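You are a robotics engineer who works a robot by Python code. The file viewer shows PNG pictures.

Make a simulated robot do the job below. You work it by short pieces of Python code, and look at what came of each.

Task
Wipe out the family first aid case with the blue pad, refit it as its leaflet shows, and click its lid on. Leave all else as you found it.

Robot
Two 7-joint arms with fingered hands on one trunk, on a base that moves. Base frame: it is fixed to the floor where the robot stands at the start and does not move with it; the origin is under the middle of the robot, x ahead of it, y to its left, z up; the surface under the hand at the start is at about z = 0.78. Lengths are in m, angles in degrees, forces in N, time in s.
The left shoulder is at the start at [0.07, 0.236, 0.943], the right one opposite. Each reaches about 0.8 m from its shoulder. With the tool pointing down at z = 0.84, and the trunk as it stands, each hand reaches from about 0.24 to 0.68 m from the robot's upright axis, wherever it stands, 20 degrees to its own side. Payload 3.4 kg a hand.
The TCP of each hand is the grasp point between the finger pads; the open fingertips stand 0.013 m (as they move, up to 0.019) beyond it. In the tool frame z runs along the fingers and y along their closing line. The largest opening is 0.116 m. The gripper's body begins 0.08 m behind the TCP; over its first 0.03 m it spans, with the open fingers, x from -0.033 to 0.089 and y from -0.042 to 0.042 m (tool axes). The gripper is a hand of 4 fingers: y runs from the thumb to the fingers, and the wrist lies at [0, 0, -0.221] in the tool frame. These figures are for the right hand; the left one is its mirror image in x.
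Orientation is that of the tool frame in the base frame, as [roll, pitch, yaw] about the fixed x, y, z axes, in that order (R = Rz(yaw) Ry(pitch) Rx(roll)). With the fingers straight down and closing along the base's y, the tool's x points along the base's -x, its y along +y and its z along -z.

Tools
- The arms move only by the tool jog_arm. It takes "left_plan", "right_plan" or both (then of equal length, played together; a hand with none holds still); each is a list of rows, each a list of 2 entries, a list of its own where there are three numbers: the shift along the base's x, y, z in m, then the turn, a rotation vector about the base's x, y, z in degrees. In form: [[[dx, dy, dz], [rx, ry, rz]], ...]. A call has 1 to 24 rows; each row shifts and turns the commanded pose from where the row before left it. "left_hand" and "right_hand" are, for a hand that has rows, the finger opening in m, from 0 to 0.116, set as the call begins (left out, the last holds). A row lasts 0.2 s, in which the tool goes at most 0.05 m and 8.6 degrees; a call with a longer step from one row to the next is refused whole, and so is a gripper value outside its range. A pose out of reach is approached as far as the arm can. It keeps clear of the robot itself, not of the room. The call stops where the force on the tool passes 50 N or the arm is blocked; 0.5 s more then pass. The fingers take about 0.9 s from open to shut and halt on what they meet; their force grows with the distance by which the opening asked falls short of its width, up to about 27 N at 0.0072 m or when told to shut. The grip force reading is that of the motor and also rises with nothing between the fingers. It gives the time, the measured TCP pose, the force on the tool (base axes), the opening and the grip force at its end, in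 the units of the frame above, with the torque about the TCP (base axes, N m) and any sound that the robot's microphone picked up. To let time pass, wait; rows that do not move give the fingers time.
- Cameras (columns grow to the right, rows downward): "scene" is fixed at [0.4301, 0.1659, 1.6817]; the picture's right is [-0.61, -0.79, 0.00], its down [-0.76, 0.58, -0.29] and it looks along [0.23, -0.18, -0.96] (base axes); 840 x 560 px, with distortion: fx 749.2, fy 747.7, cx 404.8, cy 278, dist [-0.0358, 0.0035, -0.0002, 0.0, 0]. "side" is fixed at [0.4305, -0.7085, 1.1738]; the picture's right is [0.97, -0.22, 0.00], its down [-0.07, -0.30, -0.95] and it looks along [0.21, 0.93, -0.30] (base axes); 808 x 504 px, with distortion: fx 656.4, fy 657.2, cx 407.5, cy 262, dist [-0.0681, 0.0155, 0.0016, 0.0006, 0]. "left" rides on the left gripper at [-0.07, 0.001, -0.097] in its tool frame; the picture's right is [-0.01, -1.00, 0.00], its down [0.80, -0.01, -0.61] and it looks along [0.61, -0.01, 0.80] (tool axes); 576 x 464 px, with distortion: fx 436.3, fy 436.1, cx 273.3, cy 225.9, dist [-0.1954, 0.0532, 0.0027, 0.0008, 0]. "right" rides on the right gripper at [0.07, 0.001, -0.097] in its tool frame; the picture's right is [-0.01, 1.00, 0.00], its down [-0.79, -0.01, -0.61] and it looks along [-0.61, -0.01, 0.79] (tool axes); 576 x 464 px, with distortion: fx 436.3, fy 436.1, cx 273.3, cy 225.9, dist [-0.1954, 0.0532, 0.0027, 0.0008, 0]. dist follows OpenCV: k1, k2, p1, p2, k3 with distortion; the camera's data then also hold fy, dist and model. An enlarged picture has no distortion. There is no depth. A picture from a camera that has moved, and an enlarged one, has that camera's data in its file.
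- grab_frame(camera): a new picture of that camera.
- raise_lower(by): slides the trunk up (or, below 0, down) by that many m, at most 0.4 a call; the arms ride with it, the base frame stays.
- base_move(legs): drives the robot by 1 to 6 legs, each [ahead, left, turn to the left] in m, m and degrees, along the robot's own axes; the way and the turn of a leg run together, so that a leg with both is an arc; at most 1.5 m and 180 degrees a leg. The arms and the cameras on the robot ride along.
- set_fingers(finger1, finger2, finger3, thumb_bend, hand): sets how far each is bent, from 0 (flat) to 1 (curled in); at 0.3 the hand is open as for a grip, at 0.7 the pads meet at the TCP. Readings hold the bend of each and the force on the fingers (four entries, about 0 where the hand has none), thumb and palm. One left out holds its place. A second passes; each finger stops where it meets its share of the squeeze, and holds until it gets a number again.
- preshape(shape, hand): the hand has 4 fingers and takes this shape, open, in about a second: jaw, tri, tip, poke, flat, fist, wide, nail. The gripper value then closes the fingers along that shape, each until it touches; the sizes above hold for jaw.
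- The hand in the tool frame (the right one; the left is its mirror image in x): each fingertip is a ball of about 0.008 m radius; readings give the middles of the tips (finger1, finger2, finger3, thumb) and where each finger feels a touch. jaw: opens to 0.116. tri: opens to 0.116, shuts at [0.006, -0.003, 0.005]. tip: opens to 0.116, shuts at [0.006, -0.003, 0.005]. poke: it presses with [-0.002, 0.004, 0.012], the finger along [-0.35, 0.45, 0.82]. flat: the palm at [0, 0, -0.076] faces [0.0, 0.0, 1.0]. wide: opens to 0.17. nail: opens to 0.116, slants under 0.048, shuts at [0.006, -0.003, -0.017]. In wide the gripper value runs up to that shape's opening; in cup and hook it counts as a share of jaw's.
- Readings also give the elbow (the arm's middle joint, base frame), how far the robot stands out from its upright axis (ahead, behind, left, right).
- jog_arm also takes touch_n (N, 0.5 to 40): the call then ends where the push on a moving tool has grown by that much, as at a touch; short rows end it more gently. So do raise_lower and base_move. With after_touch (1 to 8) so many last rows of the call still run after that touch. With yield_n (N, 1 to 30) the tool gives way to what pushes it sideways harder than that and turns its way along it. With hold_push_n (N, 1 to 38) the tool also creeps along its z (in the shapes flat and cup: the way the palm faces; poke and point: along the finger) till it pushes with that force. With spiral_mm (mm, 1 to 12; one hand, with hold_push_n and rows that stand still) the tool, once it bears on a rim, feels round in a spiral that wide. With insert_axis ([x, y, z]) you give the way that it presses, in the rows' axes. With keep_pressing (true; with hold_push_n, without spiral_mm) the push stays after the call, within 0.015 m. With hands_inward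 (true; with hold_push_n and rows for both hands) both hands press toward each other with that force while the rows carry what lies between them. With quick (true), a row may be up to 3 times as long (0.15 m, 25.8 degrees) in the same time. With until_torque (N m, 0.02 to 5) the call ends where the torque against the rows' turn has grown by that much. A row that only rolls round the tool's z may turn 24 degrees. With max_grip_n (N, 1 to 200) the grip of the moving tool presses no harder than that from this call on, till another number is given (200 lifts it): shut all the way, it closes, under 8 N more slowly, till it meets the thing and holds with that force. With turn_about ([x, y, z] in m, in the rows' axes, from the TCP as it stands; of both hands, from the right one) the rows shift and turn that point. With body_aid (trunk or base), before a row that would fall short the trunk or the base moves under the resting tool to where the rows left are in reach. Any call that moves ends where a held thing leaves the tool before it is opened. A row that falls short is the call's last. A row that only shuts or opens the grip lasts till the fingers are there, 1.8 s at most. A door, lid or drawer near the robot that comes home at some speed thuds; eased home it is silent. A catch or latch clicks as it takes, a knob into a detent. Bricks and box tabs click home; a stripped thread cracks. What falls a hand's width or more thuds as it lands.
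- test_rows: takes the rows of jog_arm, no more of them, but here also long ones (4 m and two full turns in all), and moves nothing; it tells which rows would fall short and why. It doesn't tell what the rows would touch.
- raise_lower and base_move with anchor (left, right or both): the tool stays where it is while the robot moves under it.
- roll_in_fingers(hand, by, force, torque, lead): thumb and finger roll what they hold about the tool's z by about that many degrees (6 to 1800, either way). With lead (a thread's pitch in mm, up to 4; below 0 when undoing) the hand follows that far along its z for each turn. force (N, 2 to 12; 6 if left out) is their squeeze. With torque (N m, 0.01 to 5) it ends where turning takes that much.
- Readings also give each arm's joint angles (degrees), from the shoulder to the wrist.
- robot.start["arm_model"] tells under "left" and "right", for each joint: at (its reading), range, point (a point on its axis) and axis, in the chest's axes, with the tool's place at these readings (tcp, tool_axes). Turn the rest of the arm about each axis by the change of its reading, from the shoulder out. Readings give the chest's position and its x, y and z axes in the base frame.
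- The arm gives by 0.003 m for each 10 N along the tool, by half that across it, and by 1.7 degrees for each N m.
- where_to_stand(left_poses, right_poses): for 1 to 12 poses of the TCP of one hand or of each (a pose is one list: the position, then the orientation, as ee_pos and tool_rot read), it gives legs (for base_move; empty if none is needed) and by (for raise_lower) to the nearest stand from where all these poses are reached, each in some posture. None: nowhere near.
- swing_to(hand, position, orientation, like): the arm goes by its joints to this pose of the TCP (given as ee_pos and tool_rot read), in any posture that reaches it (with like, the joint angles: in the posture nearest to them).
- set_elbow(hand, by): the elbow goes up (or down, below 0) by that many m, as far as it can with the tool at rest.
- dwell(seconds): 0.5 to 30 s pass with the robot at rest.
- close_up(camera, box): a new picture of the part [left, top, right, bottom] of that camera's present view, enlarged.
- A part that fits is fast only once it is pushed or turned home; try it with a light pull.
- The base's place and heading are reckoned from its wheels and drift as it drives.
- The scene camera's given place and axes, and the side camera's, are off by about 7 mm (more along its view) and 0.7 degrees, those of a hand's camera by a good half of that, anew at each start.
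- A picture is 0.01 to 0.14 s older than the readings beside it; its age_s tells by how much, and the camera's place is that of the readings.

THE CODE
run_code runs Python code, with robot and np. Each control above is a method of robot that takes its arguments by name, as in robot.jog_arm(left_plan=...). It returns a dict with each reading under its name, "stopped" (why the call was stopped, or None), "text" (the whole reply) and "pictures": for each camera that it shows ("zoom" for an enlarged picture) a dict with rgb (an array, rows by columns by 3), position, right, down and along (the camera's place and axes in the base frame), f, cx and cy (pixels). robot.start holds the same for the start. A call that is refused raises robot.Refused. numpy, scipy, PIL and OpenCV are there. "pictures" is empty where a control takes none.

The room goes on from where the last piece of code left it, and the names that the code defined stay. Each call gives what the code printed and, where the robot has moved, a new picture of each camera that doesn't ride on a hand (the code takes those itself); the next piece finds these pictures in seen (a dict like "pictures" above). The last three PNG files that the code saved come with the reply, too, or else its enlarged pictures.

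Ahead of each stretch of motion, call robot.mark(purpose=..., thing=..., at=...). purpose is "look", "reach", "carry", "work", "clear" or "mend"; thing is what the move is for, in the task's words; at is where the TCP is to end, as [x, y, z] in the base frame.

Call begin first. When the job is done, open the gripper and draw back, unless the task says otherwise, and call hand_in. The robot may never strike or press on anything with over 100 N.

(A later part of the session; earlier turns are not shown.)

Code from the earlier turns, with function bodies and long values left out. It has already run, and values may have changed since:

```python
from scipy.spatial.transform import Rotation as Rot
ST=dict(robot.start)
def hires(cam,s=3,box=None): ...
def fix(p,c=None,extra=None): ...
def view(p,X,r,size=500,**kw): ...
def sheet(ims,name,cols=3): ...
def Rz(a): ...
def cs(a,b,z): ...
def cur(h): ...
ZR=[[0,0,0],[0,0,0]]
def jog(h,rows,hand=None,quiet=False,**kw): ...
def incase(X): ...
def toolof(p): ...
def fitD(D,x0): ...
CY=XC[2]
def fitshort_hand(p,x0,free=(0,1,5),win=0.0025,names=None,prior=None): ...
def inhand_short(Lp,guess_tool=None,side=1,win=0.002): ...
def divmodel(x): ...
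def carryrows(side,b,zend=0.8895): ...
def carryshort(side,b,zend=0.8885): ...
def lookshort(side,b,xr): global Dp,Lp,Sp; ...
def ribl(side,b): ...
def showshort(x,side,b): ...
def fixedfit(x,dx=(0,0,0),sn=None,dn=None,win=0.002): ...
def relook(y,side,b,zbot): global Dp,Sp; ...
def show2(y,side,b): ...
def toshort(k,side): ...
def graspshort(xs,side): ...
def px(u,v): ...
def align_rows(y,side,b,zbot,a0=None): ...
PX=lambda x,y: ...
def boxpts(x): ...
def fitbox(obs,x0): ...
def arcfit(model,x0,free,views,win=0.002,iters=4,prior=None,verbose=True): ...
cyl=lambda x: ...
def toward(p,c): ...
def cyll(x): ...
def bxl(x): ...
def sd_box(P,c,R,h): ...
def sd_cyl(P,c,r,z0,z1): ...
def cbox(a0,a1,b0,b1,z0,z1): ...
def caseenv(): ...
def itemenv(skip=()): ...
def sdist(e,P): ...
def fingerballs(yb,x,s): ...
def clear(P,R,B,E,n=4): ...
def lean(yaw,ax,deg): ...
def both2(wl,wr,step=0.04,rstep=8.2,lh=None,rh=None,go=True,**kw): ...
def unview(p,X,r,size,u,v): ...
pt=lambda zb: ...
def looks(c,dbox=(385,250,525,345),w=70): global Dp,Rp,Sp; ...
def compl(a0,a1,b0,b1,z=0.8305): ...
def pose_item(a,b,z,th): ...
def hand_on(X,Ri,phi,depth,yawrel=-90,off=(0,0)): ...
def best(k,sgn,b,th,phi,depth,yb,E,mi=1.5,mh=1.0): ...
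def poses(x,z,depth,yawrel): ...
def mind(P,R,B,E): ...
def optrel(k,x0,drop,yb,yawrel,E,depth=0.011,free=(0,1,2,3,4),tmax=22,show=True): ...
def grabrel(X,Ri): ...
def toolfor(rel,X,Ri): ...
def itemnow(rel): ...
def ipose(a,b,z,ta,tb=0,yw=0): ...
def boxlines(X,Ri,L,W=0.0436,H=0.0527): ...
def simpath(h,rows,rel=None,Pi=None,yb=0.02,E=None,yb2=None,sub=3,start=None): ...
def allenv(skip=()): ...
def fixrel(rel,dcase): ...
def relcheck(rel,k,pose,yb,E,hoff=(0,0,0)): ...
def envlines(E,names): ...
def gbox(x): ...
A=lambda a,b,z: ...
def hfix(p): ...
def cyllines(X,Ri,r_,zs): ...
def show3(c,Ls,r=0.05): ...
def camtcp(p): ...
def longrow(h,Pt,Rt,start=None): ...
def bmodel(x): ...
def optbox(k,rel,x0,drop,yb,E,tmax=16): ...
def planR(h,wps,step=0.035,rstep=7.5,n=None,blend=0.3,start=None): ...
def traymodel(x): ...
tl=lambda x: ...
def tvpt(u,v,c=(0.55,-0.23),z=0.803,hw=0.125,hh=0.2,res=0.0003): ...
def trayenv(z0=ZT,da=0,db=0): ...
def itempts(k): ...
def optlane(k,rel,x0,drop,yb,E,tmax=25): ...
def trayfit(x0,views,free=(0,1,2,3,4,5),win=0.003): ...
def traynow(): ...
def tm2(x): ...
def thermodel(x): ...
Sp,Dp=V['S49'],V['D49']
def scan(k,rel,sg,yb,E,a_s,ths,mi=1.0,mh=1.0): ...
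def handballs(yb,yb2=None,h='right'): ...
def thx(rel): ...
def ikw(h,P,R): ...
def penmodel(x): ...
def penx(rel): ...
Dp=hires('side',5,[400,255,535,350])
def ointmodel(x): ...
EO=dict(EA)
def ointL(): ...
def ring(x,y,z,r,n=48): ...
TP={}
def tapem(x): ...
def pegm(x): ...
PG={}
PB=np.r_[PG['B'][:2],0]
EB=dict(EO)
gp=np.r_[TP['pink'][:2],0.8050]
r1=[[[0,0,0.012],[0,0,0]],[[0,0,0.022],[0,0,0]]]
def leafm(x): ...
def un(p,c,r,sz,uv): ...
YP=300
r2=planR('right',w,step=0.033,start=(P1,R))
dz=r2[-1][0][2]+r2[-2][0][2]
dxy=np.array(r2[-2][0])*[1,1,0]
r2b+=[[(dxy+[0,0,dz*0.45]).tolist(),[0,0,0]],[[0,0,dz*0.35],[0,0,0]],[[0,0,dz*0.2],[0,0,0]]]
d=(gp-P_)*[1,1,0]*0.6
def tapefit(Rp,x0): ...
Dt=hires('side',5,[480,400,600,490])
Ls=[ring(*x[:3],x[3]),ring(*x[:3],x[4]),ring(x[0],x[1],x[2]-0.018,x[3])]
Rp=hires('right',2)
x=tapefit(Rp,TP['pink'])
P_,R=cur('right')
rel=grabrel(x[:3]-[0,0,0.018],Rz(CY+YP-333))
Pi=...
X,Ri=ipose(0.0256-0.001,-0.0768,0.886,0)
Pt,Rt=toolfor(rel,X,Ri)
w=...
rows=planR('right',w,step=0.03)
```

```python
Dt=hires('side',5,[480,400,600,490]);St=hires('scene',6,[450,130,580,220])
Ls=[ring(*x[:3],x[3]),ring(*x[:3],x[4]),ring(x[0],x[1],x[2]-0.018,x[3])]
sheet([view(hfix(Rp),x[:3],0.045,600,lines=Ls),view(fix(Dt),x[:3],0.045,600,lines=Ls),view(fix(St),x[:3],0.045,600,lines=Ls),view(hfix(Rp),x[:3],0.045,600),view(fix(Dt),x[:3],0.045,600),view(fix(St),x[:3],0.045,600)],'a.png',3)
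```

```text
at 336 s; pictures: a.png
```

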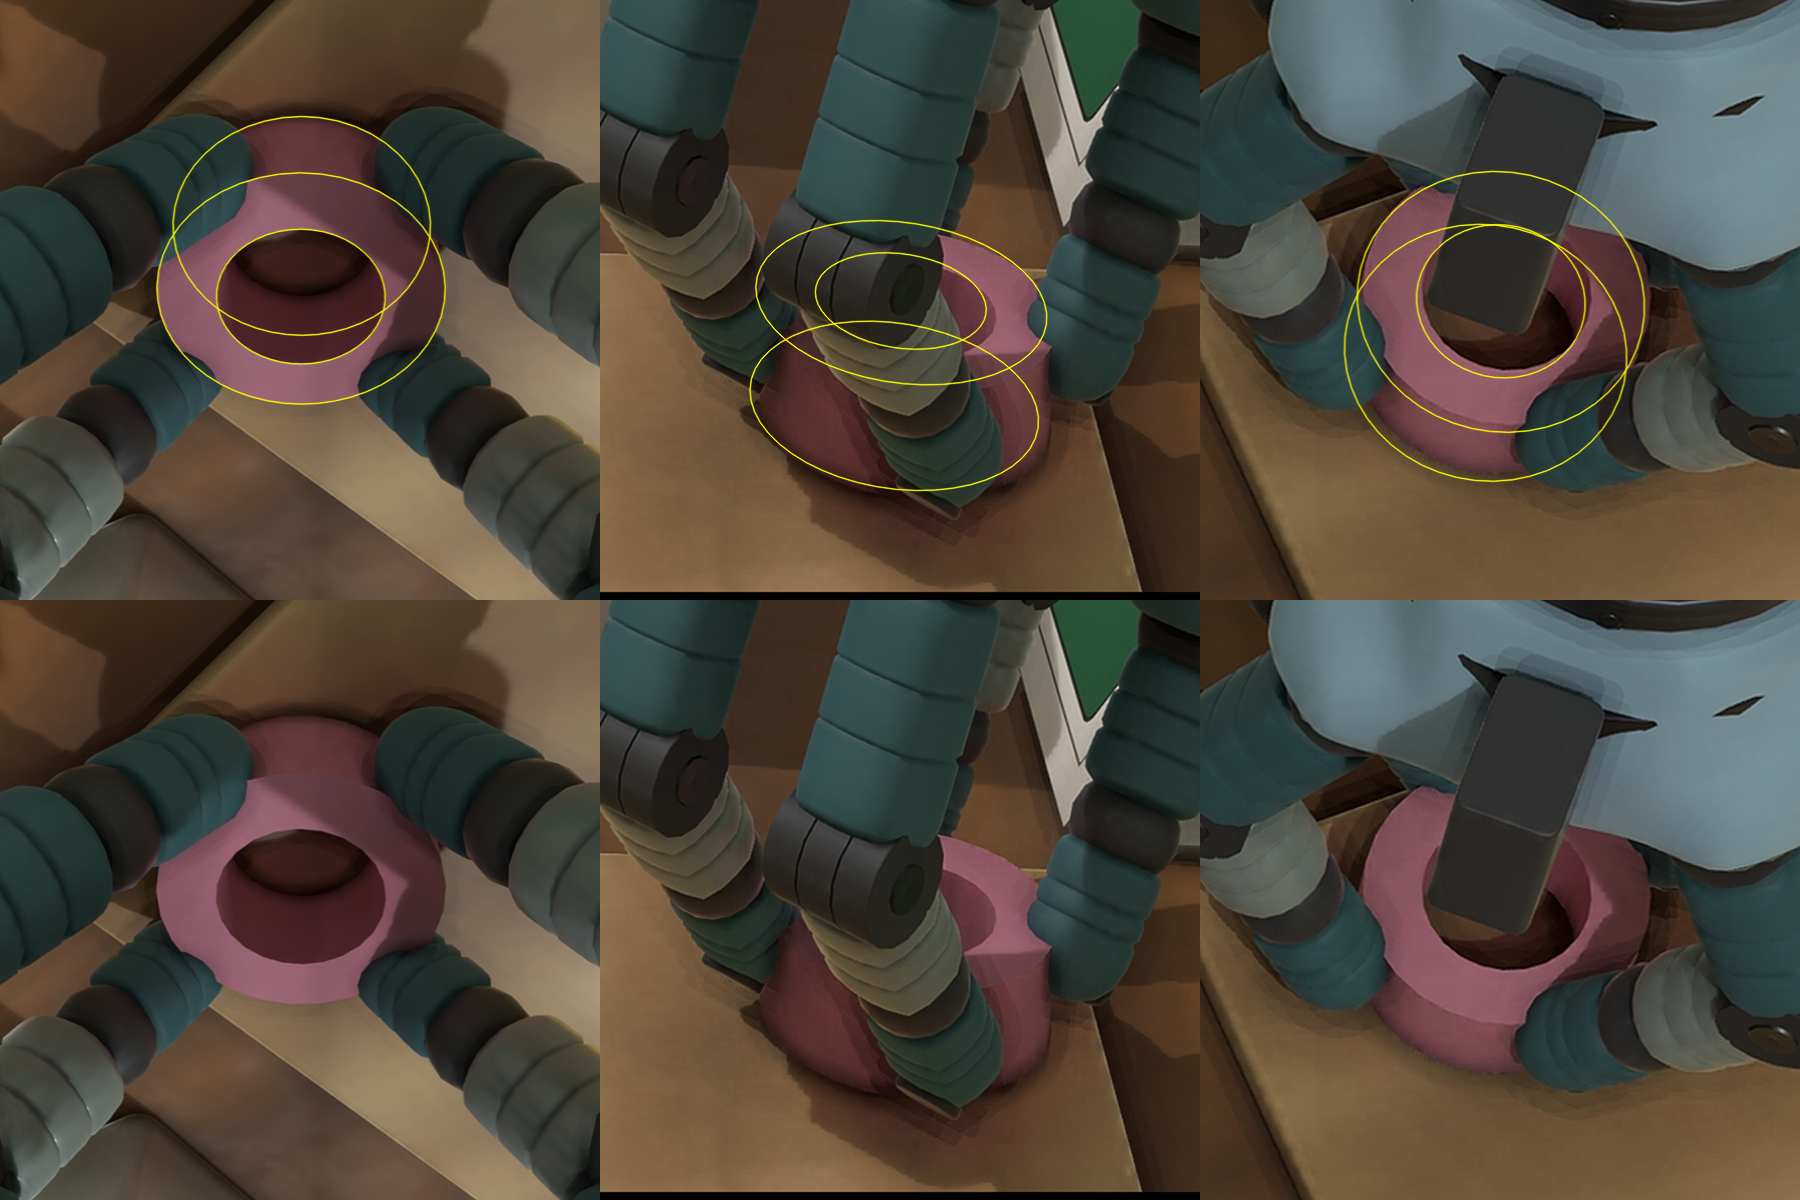

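```python
X,Ri=ipose(0.0256-0.0012,-0.0768,0.880,0)
Pt,Rt=toolfor(rel,X,Ri)
w=[(P_+[0,0,0.05],None),(np.r_[P_[:2]+0.25*(Pt[:2]-P_[:2]),0.918],315),(np.r_[P_[:2]+0.85*(Pt[:2]-P_[:2]),0.922],Rt),(Pt+[0,0,0.012],Rt),(Pt,Rt)]
rows=planR('right',w,step=0.024)
print(len(rows));simpath('right',rows,rel,Pi,0.02,EO)
robot.mark(purpose='carry',thing='pink tape roll',at=(Pt-[0,0,0.029]).round(4).tolist())
jog('right',rows)
def tapelook(peg):
    global Sp,Dp,Rp
    X,Ri=itemnow(rel)
    looks(X,(410,275,530,350),w=70)
    x=tapefit(Rp,np.r_[X+[0,0,0.018],0.0215,0.0126,0]);P_,R=cur('right');print('tape in tool',(R.T@(x[:3]-P_)).round(4),'tape top in case',incase(x[:3]),'cam',incase(x[:3]+camtcp(Rp)-P_))
    Ls=[ring(*x[:3],x[3]),ring(*x[:3],x[4]),ring(x[0],x[1],x[2]-0.018,x[3]),ring(*PG['B'][:3],0.0104),ring(*PG['F'][:3],0.0104)]
    show3(X+[0,0,0.005],Ls,0.05)
    return x
xt=tapelook('B')
```

```text
12
0:leaflet 31|leaflet 40; 1:leaflet 37|leaflet 45; 2:leaflet 45|leaflet 53; 3:wallB 36|wallB 50; 4:wallB 29|wallB 39; 5:wallB 26|wallB 29; 6:wallB 25|wallB 22; 7:wallB 27|wallB 22; 8:wallR 28|wallB 24; 9:wallB 26|wallB 22; 10:wallB 15|wallB 13; 11:wallB 8|wallB 10
t=339.3 stopped=None
 right: p=[ 0.6596 -0.0454  0.8971] rot=[-180.0, 0.0, -26.7] F=[0.4, -0.4, -0.1] T=[-0.01, -0.01, -0.03] gap=0.0215 grip=7.9 q=[80.6, 28.5, -93.2, 86.9, -98.0, 81.9, -20.5]
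  ! ["right joints allow a turn about the tool's z of: [190.0, -150.0]"]
tape in tool [-0.001 -0.    -0.001] tape top in case [ 0.0228 -0.0781  0.8981] cam [ 0.0243 -0.0785  0.8959]
at 339 s; pictures: scene, side, a.png
```

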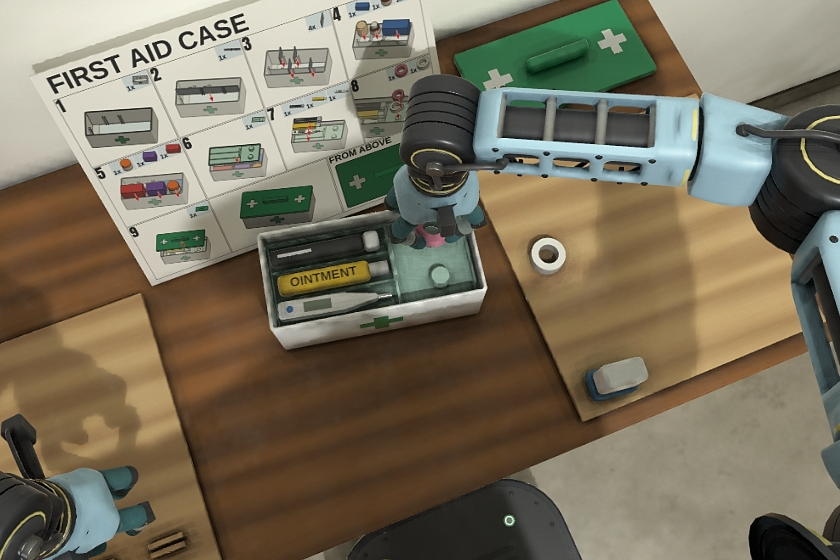

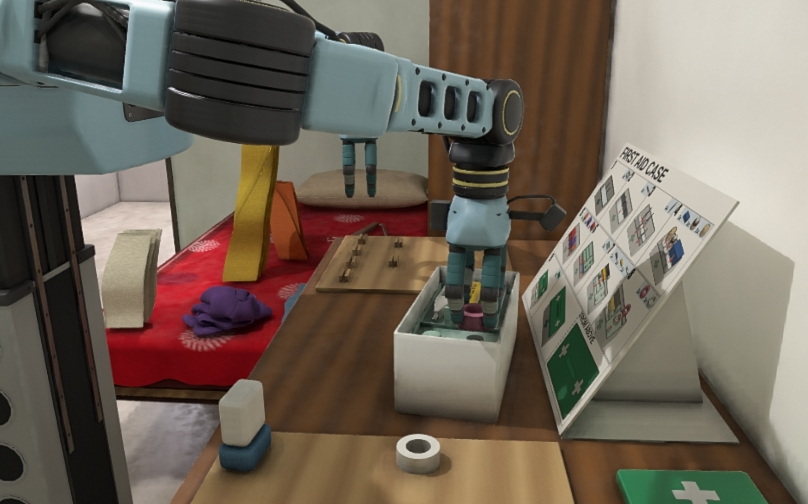

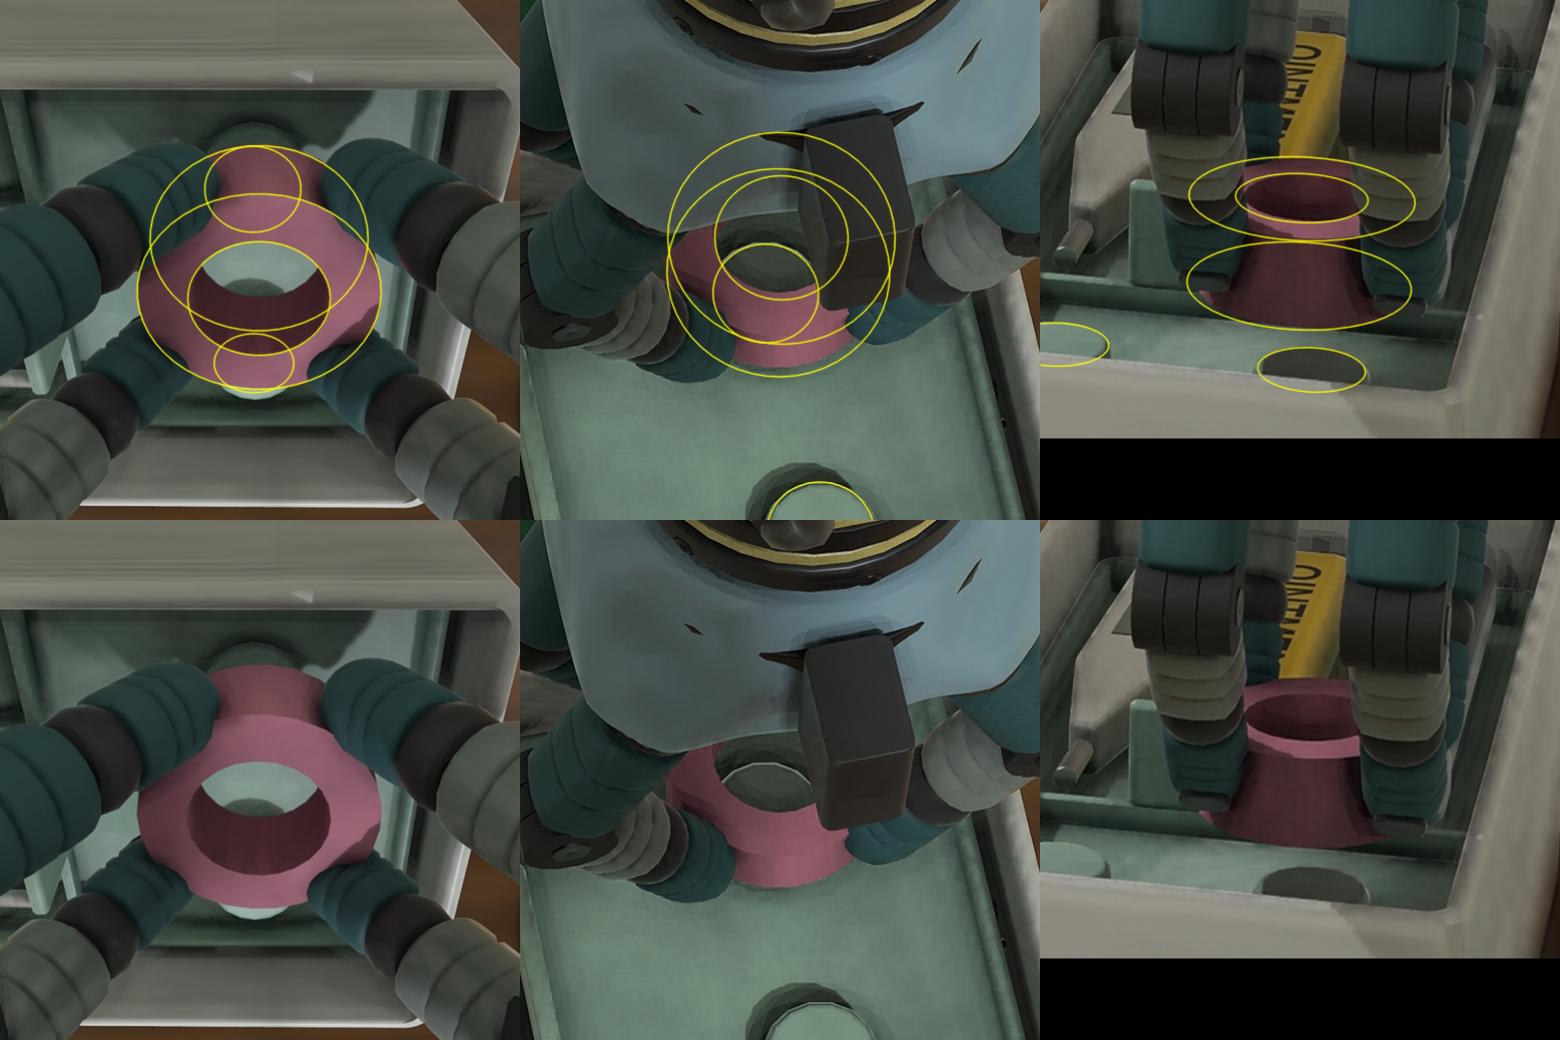

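```python
def tm3(x): return {'o':(x[:3],0.0215),'i':(x[:3],0.0126),'b':(np.r_[x[:2],x[2]-0.018],0.0215)}
x0=xt[:3]+A(1.5,0,0)
xf=arcfit(tm3,x0,[0,1,2],[(fix(Sp),[('b',133,173),('i',110,170),('o',55,75)]),(fix(Dp),[('i',-140,-80),('i',40,120),('b',-140,-90),('o',50,90)])],win=0.0012)
print(incase(xf))
Ls=[ring(*xf[:3],0.0215),ring(*xf[:3],0.0126),ring(xf[0],xf[1],xf[2]-0.018,0.0215),ring(*PG['B'][:3],0.0104)]
sheet([view(fix(Sp),xf-[0,0,0.012],0.035,750,lines=Ls),view(fix(Dp),xf-[0,0,0.012],0.035,750,lines=Ls)],'a.png',2)
```

```text
[ 0.6603 -0.0456  0.8982]
[ 0.0245 -0.0779  0.8982]
at 339 s; pictures: a.png
```

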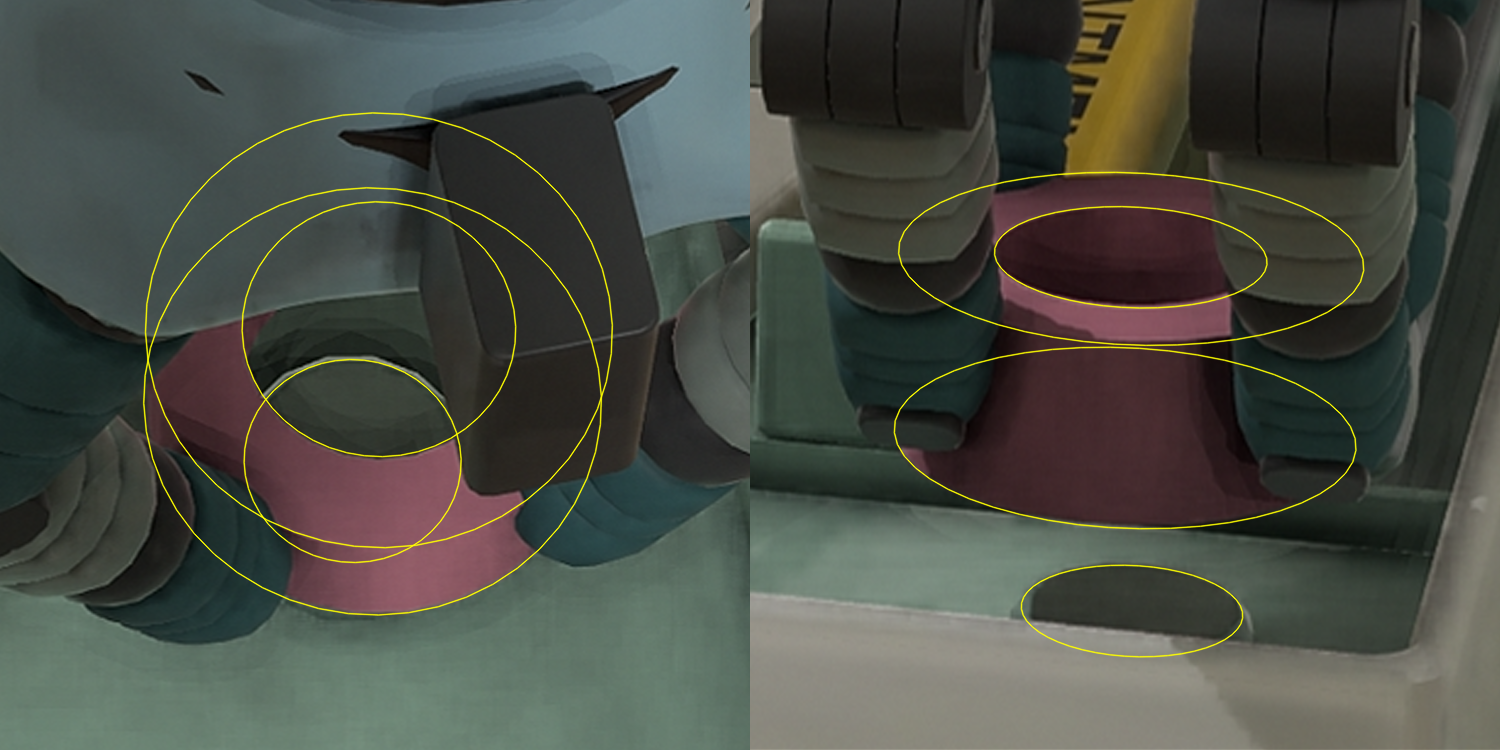

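```python
rel=grabrel(xf-[0,0,0.018],Rz(CY))
rows=[[A(1.0,1.1,-7),[0,0,-0.3]],[A(0,0,-7),[0,0,0]],[A(0,0,-5),[0,0,0]],[A(0,0,-5),[0,0,0]],[A(0,0,-5),[0,0,0]]]
simpath('right',rows,None,None,0.018,EO)
jog('right',rows,touch_n=2.0)
print(incase(itemnow(rel)[0]))
xt=tapelook('B')
```

```text
0:wallB 4; 1:wallB 3; 2:wallB 3; 3:wallB 3; 4:rimB 2
t=341.1 stopped=None
 right: p=[ 0.6621 -0.0453  0.869 ] rot=[180.0, 0.1, -27.2] F=[-0.5, 1.2, 0.2] T=[-0.02, 0.02, -0.01] gap=0.0209 grip=7.9 q=[77.9, 27.0, -94.5, 83.8, -99.8, 78.9, -21.0]
  ! ["right joints allow a turn about the tool's z of: [190.0, -150.0]"]
[ 0.0266 -0.0767  0.8521]
tape in tool [-0.001 -0.    -0.001] tape top in case [ 0.025  -0.0769  0.87  ] cam [ 0.0255 -0.0764  0.868 ]
at 341 s; pictures: scene, side, a.png
```

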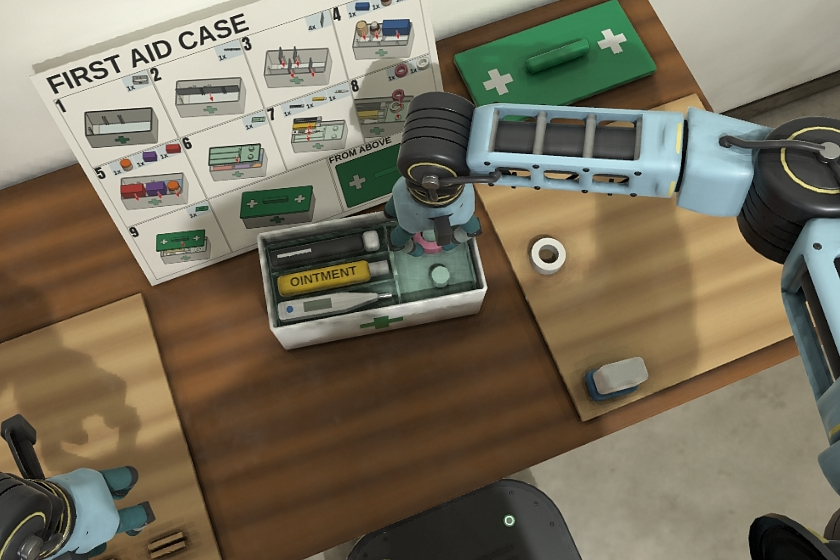

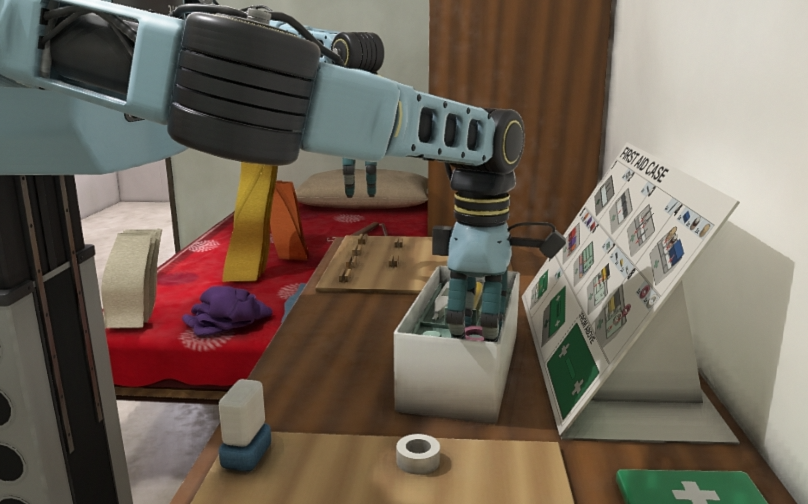

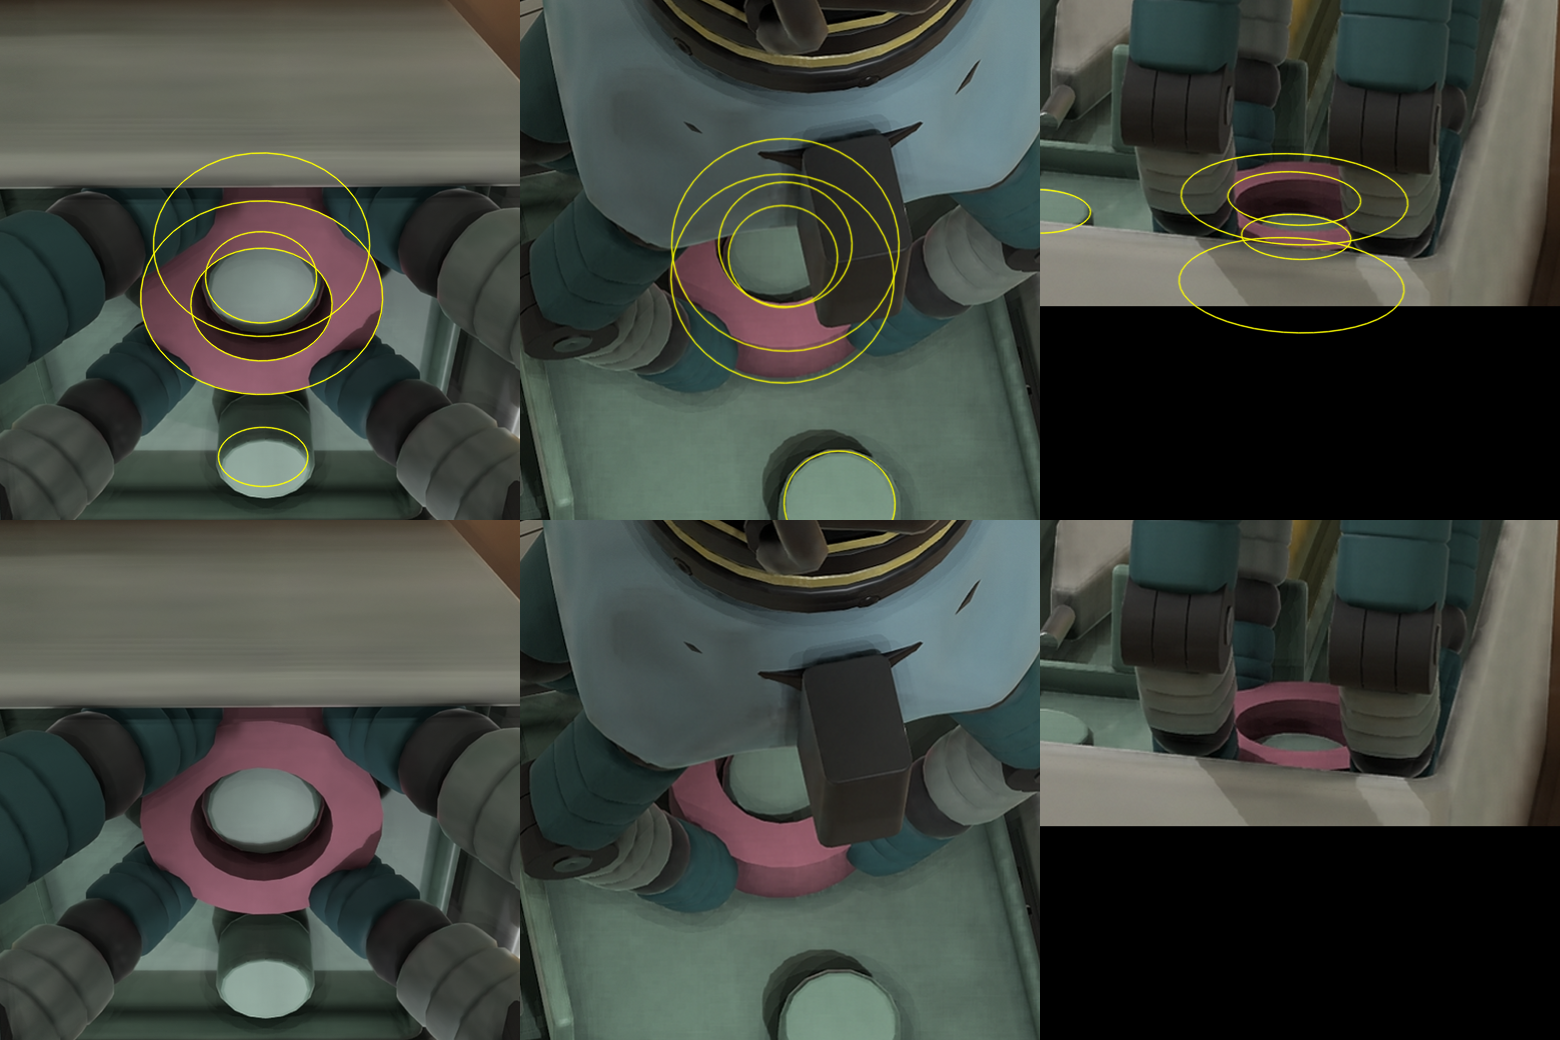

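```python
P_,R=cur('right')
robot.mark(purpose='clear',thing='pink tape roll',at=(P_+[0,0,0.036]).round(4).tolist())
jog('right',[ZR,[[0,0,0.004],[0,0,0]],[A(-1,0.5,12),[0,0,0]],[A(-2,0,20),[0,0,0]]],hand=0.030)
c=cs(0.0256,-0.0768,0.865)
looks(c,(410,275,530,350),w=70)
Ls=[ring(*c,0.0215),ring(*c,0.0126),ring(*c[:2],0.847,0.0215)]
show3(c,Ls,0.05)
```

```text
t=343.1 stopped=None
 right: p=[ 0.6607 -0.043   0.9022] rot=[180.0, 0.0, -27.2] F=[-0.1, -0.2, -0.2] T=[-0.01, 0.0, 0.0] gap=0.029 grip=0.0 q=[81.0, 28.5, -92.6, 87.5, -97.7, 82.7, -19.6]
  ! ["right joints allow a turn about the tool's z of: [190.0, -150.0]"]
at 343 s; pictures: scene, side, a.png
```

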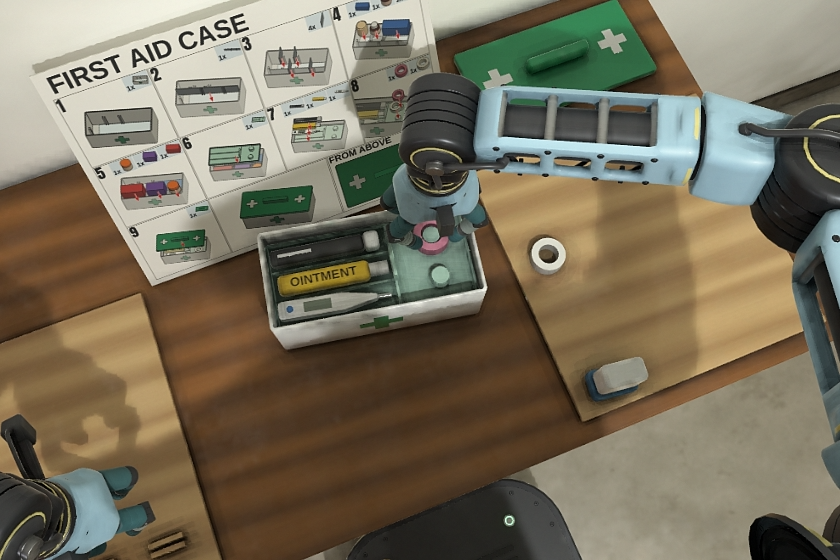

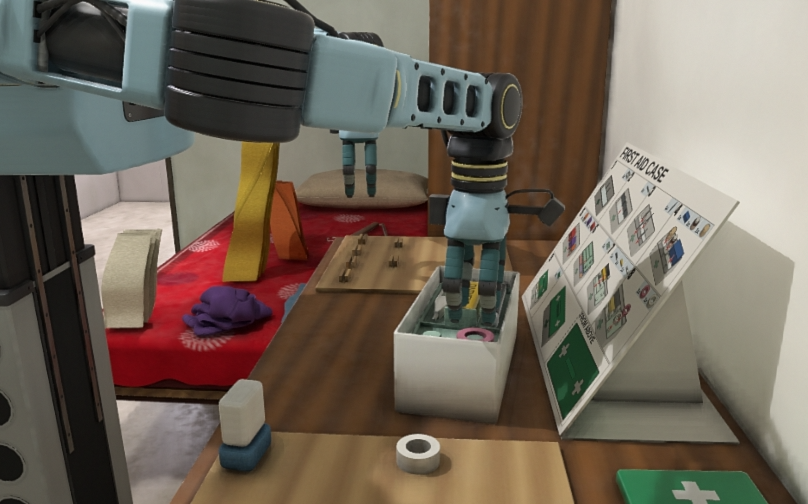

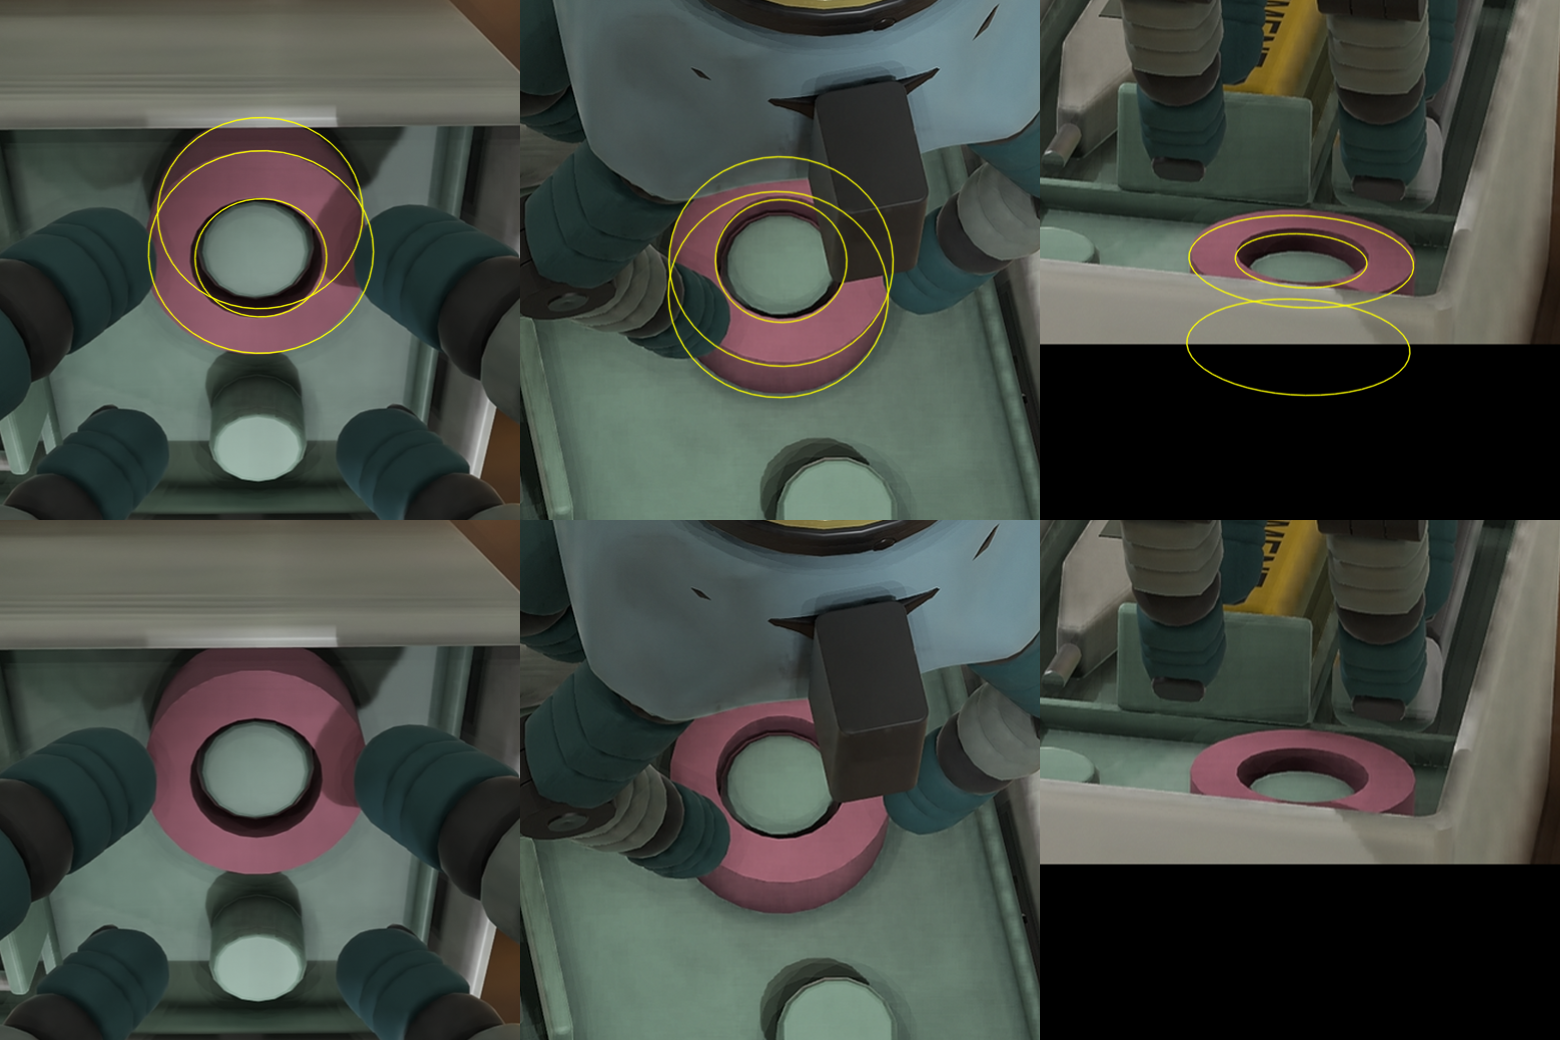

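```python
EO['pink']=('c',PB,0.0215,0.847,0.866);EB['pink']=EO['pink'];EB.pop('pinkT',None)
gw=np.r_[TP['white'][:2]+[-0.0005,0],0.8050]
P_,R=cur('right')
w=[(np.r_[P_[:2]+0.15*(gw[:2]-P_[:2]),0.917],None),(np.r_[P_[:2]+0.75*(gw[:2]-P_[:2]),0.912],None),(gw+[0,0,0.05],332.8)]
r2=planR('right',w,step=0.03)
r2+=[[[0,0,-0.021],[0,0,0]],[[0,0,-0.018],[0,0,0]],[[0,0,-0.011],[0,0,0]]]
simpath('right',r2,None,None,0.031,EB);print(np.round([r[0]+r[1] for r in r2],3))
robot.mark(purpose='reach',thing='white tape roll',at=gw.round(4).tolist())
jog('right',r2,hand=0.046)
Rp=hires('right',2)
x=tapefit(Rp,TP['white']);P_,R=cur('right');print(x,R.T@(x[:3]-P_))
Ls=[ring(*x[:3],x[3]),ring(*x[:3],x[4]),ring(x[0],x[1],x[2]-0.018,x[3])]
sheet([view(hfix(Rp),x[:3],0.05,700,lines=Ls)],'a.png',1)
```

```text
0:wallR 14; 1:wallR 19; 2:wallR 25; 3:wallR 20; 4:wallR 22; 5:wallR 30; 6:wallR 34; 7:whiteT 38; 8:whiteT 19; 9:whiteT 7; 10:whiteT 6
[[-0.008 -0.01   0.009  0.     0.     0.   ]
 [-0.016 -0.019  0.005  0.     0.     0.   ]
 [-0.016 -0.02  -0.001  0.     0.     0.   ]
 [-0.016 -0.02  -0.001  0.     0.     0.   ]
 [-0.015 -0.019 -0.008  0.     0.     0.   ]
 [-0.01  -0.012 -0.02   0.     0.     0.   ]
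 [-0.009 -0.011 -0.022 -0.     0.    -0.   ]
 [-0.004 -0.004 -0.009 -0.     0.     0.   ]
 [ 0.     0.    -0.021  0.     0.     0.   ]
 [ 0.     0.    -0.018  0.     0.     0.   ]
 [ 0.     0.    -0.011  0.     0.     0.   ]]
t=346.7 stopped=None
 right: p=[ 0.5657 -0.1591  0.8063] rot=[180.0, 0.1, -27.2] F=[0.3, -1.1, 0.2] T=[0.02, 0.01, -0.02] gap=0.0461 grip=0.1 q=[71.5, 53.0, -99.3, 101.1, -106.5, 68.9, -27.1]
  ! ["right joints allow a turn about the tool's z of: [200.0, -140.0]"]
[ 0.5665 -0.1585  0.8071  0.0215  0.0126  0.789 ] [ 0.0005 -0.0009 -0.0008]
at 347 s; pictures: scene, side, a.png
```

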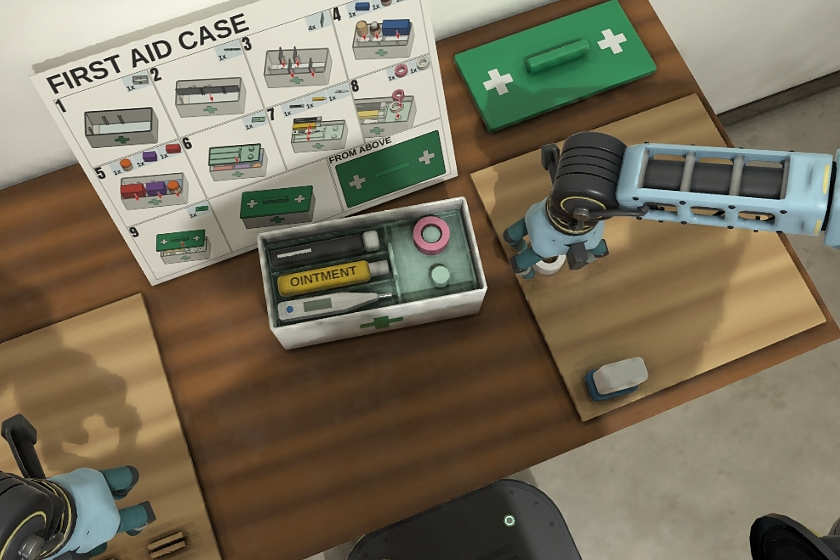

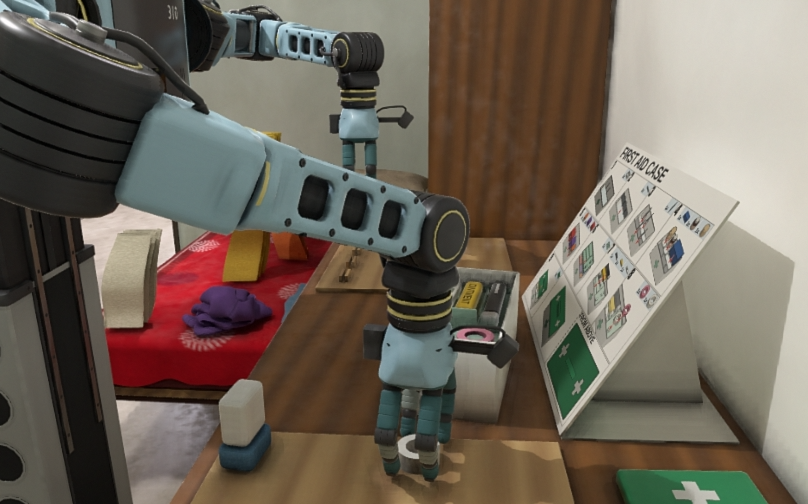

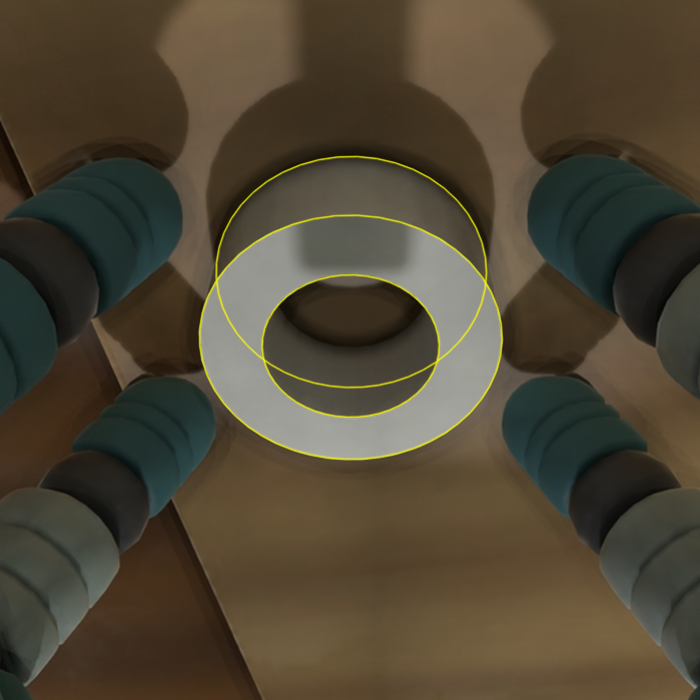

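```python
jog('right',[ZR,ZR],hand=0,max_grip_n=8)
print(ST['right_fingertips'],ST['right_finger forces'])
Rp=hires('right',2)
x=tapefit(Rp,TP['white']);P_,R=cur('right');print(x,R.T@(x[:3]-P_))
rel=grabrel(x[:3]-[0,0,0.018],Rz(CY))
X,Ri=ipose(-0.0252-0.0006,-0.0770,0.880,0)
Pt,Rt=toolfor(rel,X,Ri)
w=[(P_+[0,0,0.05],None),(np.r_[P_[:2]+0.25*(Pt[:2]-P_[:2]),0.918],None),(np.r_[P_[:2]+0.85*(Pt[:2]-P_[:2]),0.922],Rt),(Pt+[0,0,0.012],Rt),(Pt,Rt)]
rows=planR('right',w,step=0.024)
print(len(rows));simpath('right',rows,rel,Pi,0.02,EO)
Ls=[ring(*x[:3],x[3]),ring(*x[:3],x[4]),ring(x[0],x[1],x[2]-0.018,x[3])]
sheet([view(hfix(Rp),x[:3],0.05,700,lines=Ls)],'a.png',1)
pLid=hires('scene',5,[440,0,670,140])
```

```text
t=348.3 stopped=None
 right: p=[ 0.5657 -0.159   0.8063] rot=[180.0, 0.1, -27.2] F=[0.2, -0.5, -0.4] T=[0.0, -0.01, 0.02] gap=0.0224 grip=8.0 q=[71.5, 53.0, -99.3, 101.1, -106.5, 68.9, -27.1]
  ! ["right joints allow a turn about the tool's z of: [200.0, -140.0]"]
[[0.0191, 0.0187, 0.0044], [-0.0194, 0.0146, 0.0033], [-0.0191, -0.0192, 0.0031], [0.0192, -0.0154, 0.003]] [8.3, 4.6, 8.1, 0.0, 3.5, 0.0]
[ 0.5663 -0.1592  0.8074  0.0215  0.0126  0.789 ] [ 0.0006 -0.0001 -0.0011]
12
0:wallR 44|wallR 76; 1:wallR 44|wallR 76; 2:wallR 44|wallR 72; 3:wallR 43|wallR 61; 4:wallR 42|wallR 50; 5:wallR 38|wallR 39; 6:wallR 29|wallR 26; 7:wallR 27|wallR 23; 8:wallR 29|wallR 23; 9:wallR 26|wallR 22; 10:wallF 15|wallF 12; 11:wallF 7|wallF 8
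at 348 s; pictures: scene, side, a.png
```

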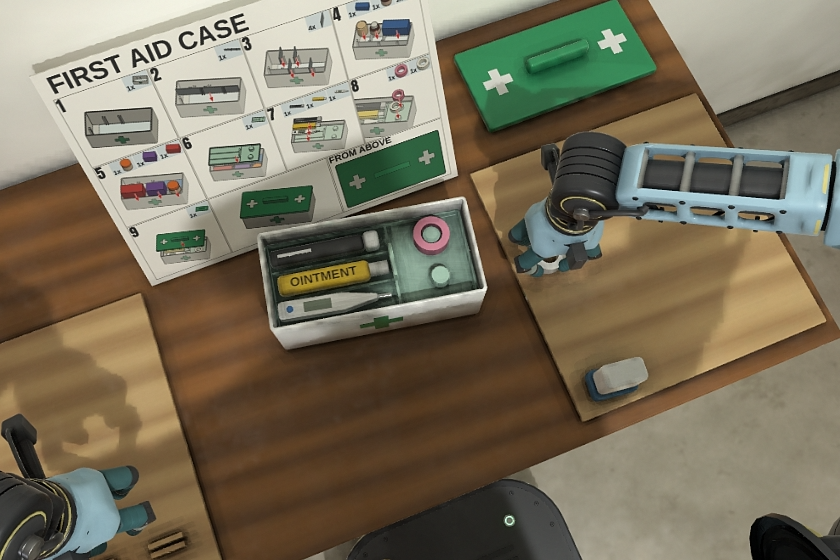

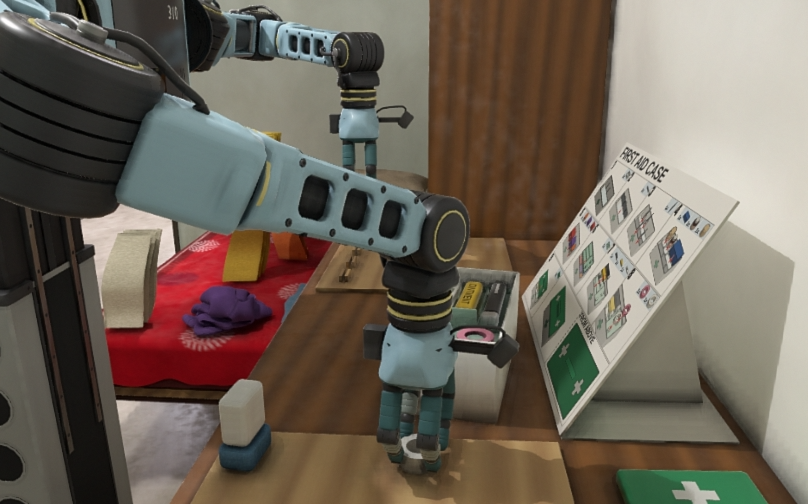

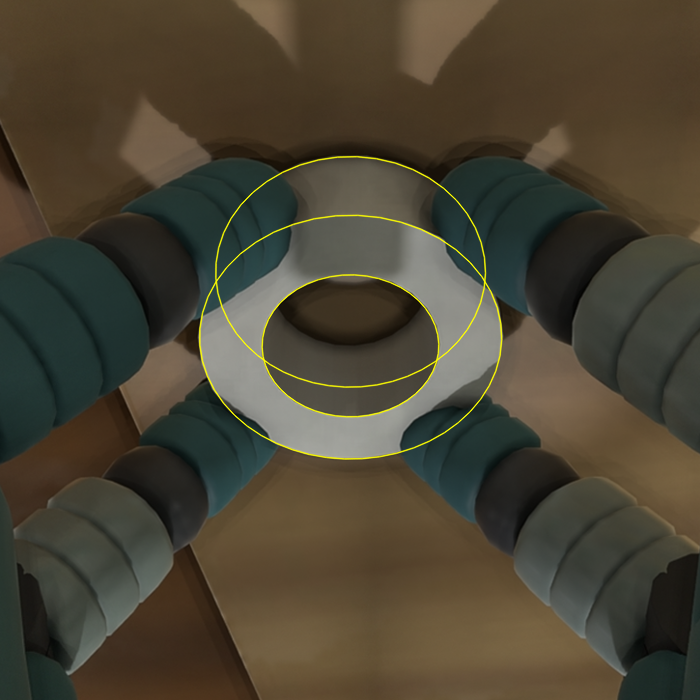

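```python
robot.mark(purpose='carry',thing='white tape roll',at=(Pt-[0,0,0.029]).round(4).tolist())
jog('right',rows)
xt=tapelook('F')
xf=arcfit(tm3,xt[:3]+A(1.0,0,0),[0,1,2],[(fix(Sp),[('b',133,173),('i',110,170),('o',55,75)]),(fix(Dp),[('i',-140,-80),('i',40,120),('b',-130,-90),('o',50,90)])],win=0.0014)
print(incase(xf))
Ls=[ring(*xf[:3],0.0215),ring(*xf[:3],0.0126),ring(xf[0],xf[1],xf[2]-0.018,0.0215),ring(*PG['F'][:3],0.0104)]
sheet([view(fix(Sp),xf-[0,0,0.012],0.035,750,lines=Ls),view(fix(Dp),xf-[0,0,0.012],0.035,750,lines=Ls)],'b.png',2)
```

```text
t=351.4 stopped=None
 right: p=[ 0.6167 -0.0205  0.8963] rot=[180.0, 0.1, -27.2] F=[-0.4, -0.1, 0.4] T=[0.0, 0.0, 0.03] gap=0.0223 grip=8.1 q=[80.3, 32.0, -94.1, 99.7, -99.7, 82.3, -10.4]
  ! ["right joints allow a turn about the tool's z of: [180.0, -160.0]"]
tape in tool [ 0.0008 -0.0001 -0.0014] tape top in case [-0.025  -0.0755  0.8977] cam [-0.0264 -0.0764  0.8977]
[ 0.6162 -0.0212  0.8978]
[-0.0259 -0.0764  0.8978]
at 351 s; pictures: scene, side, a.png, b.png
```

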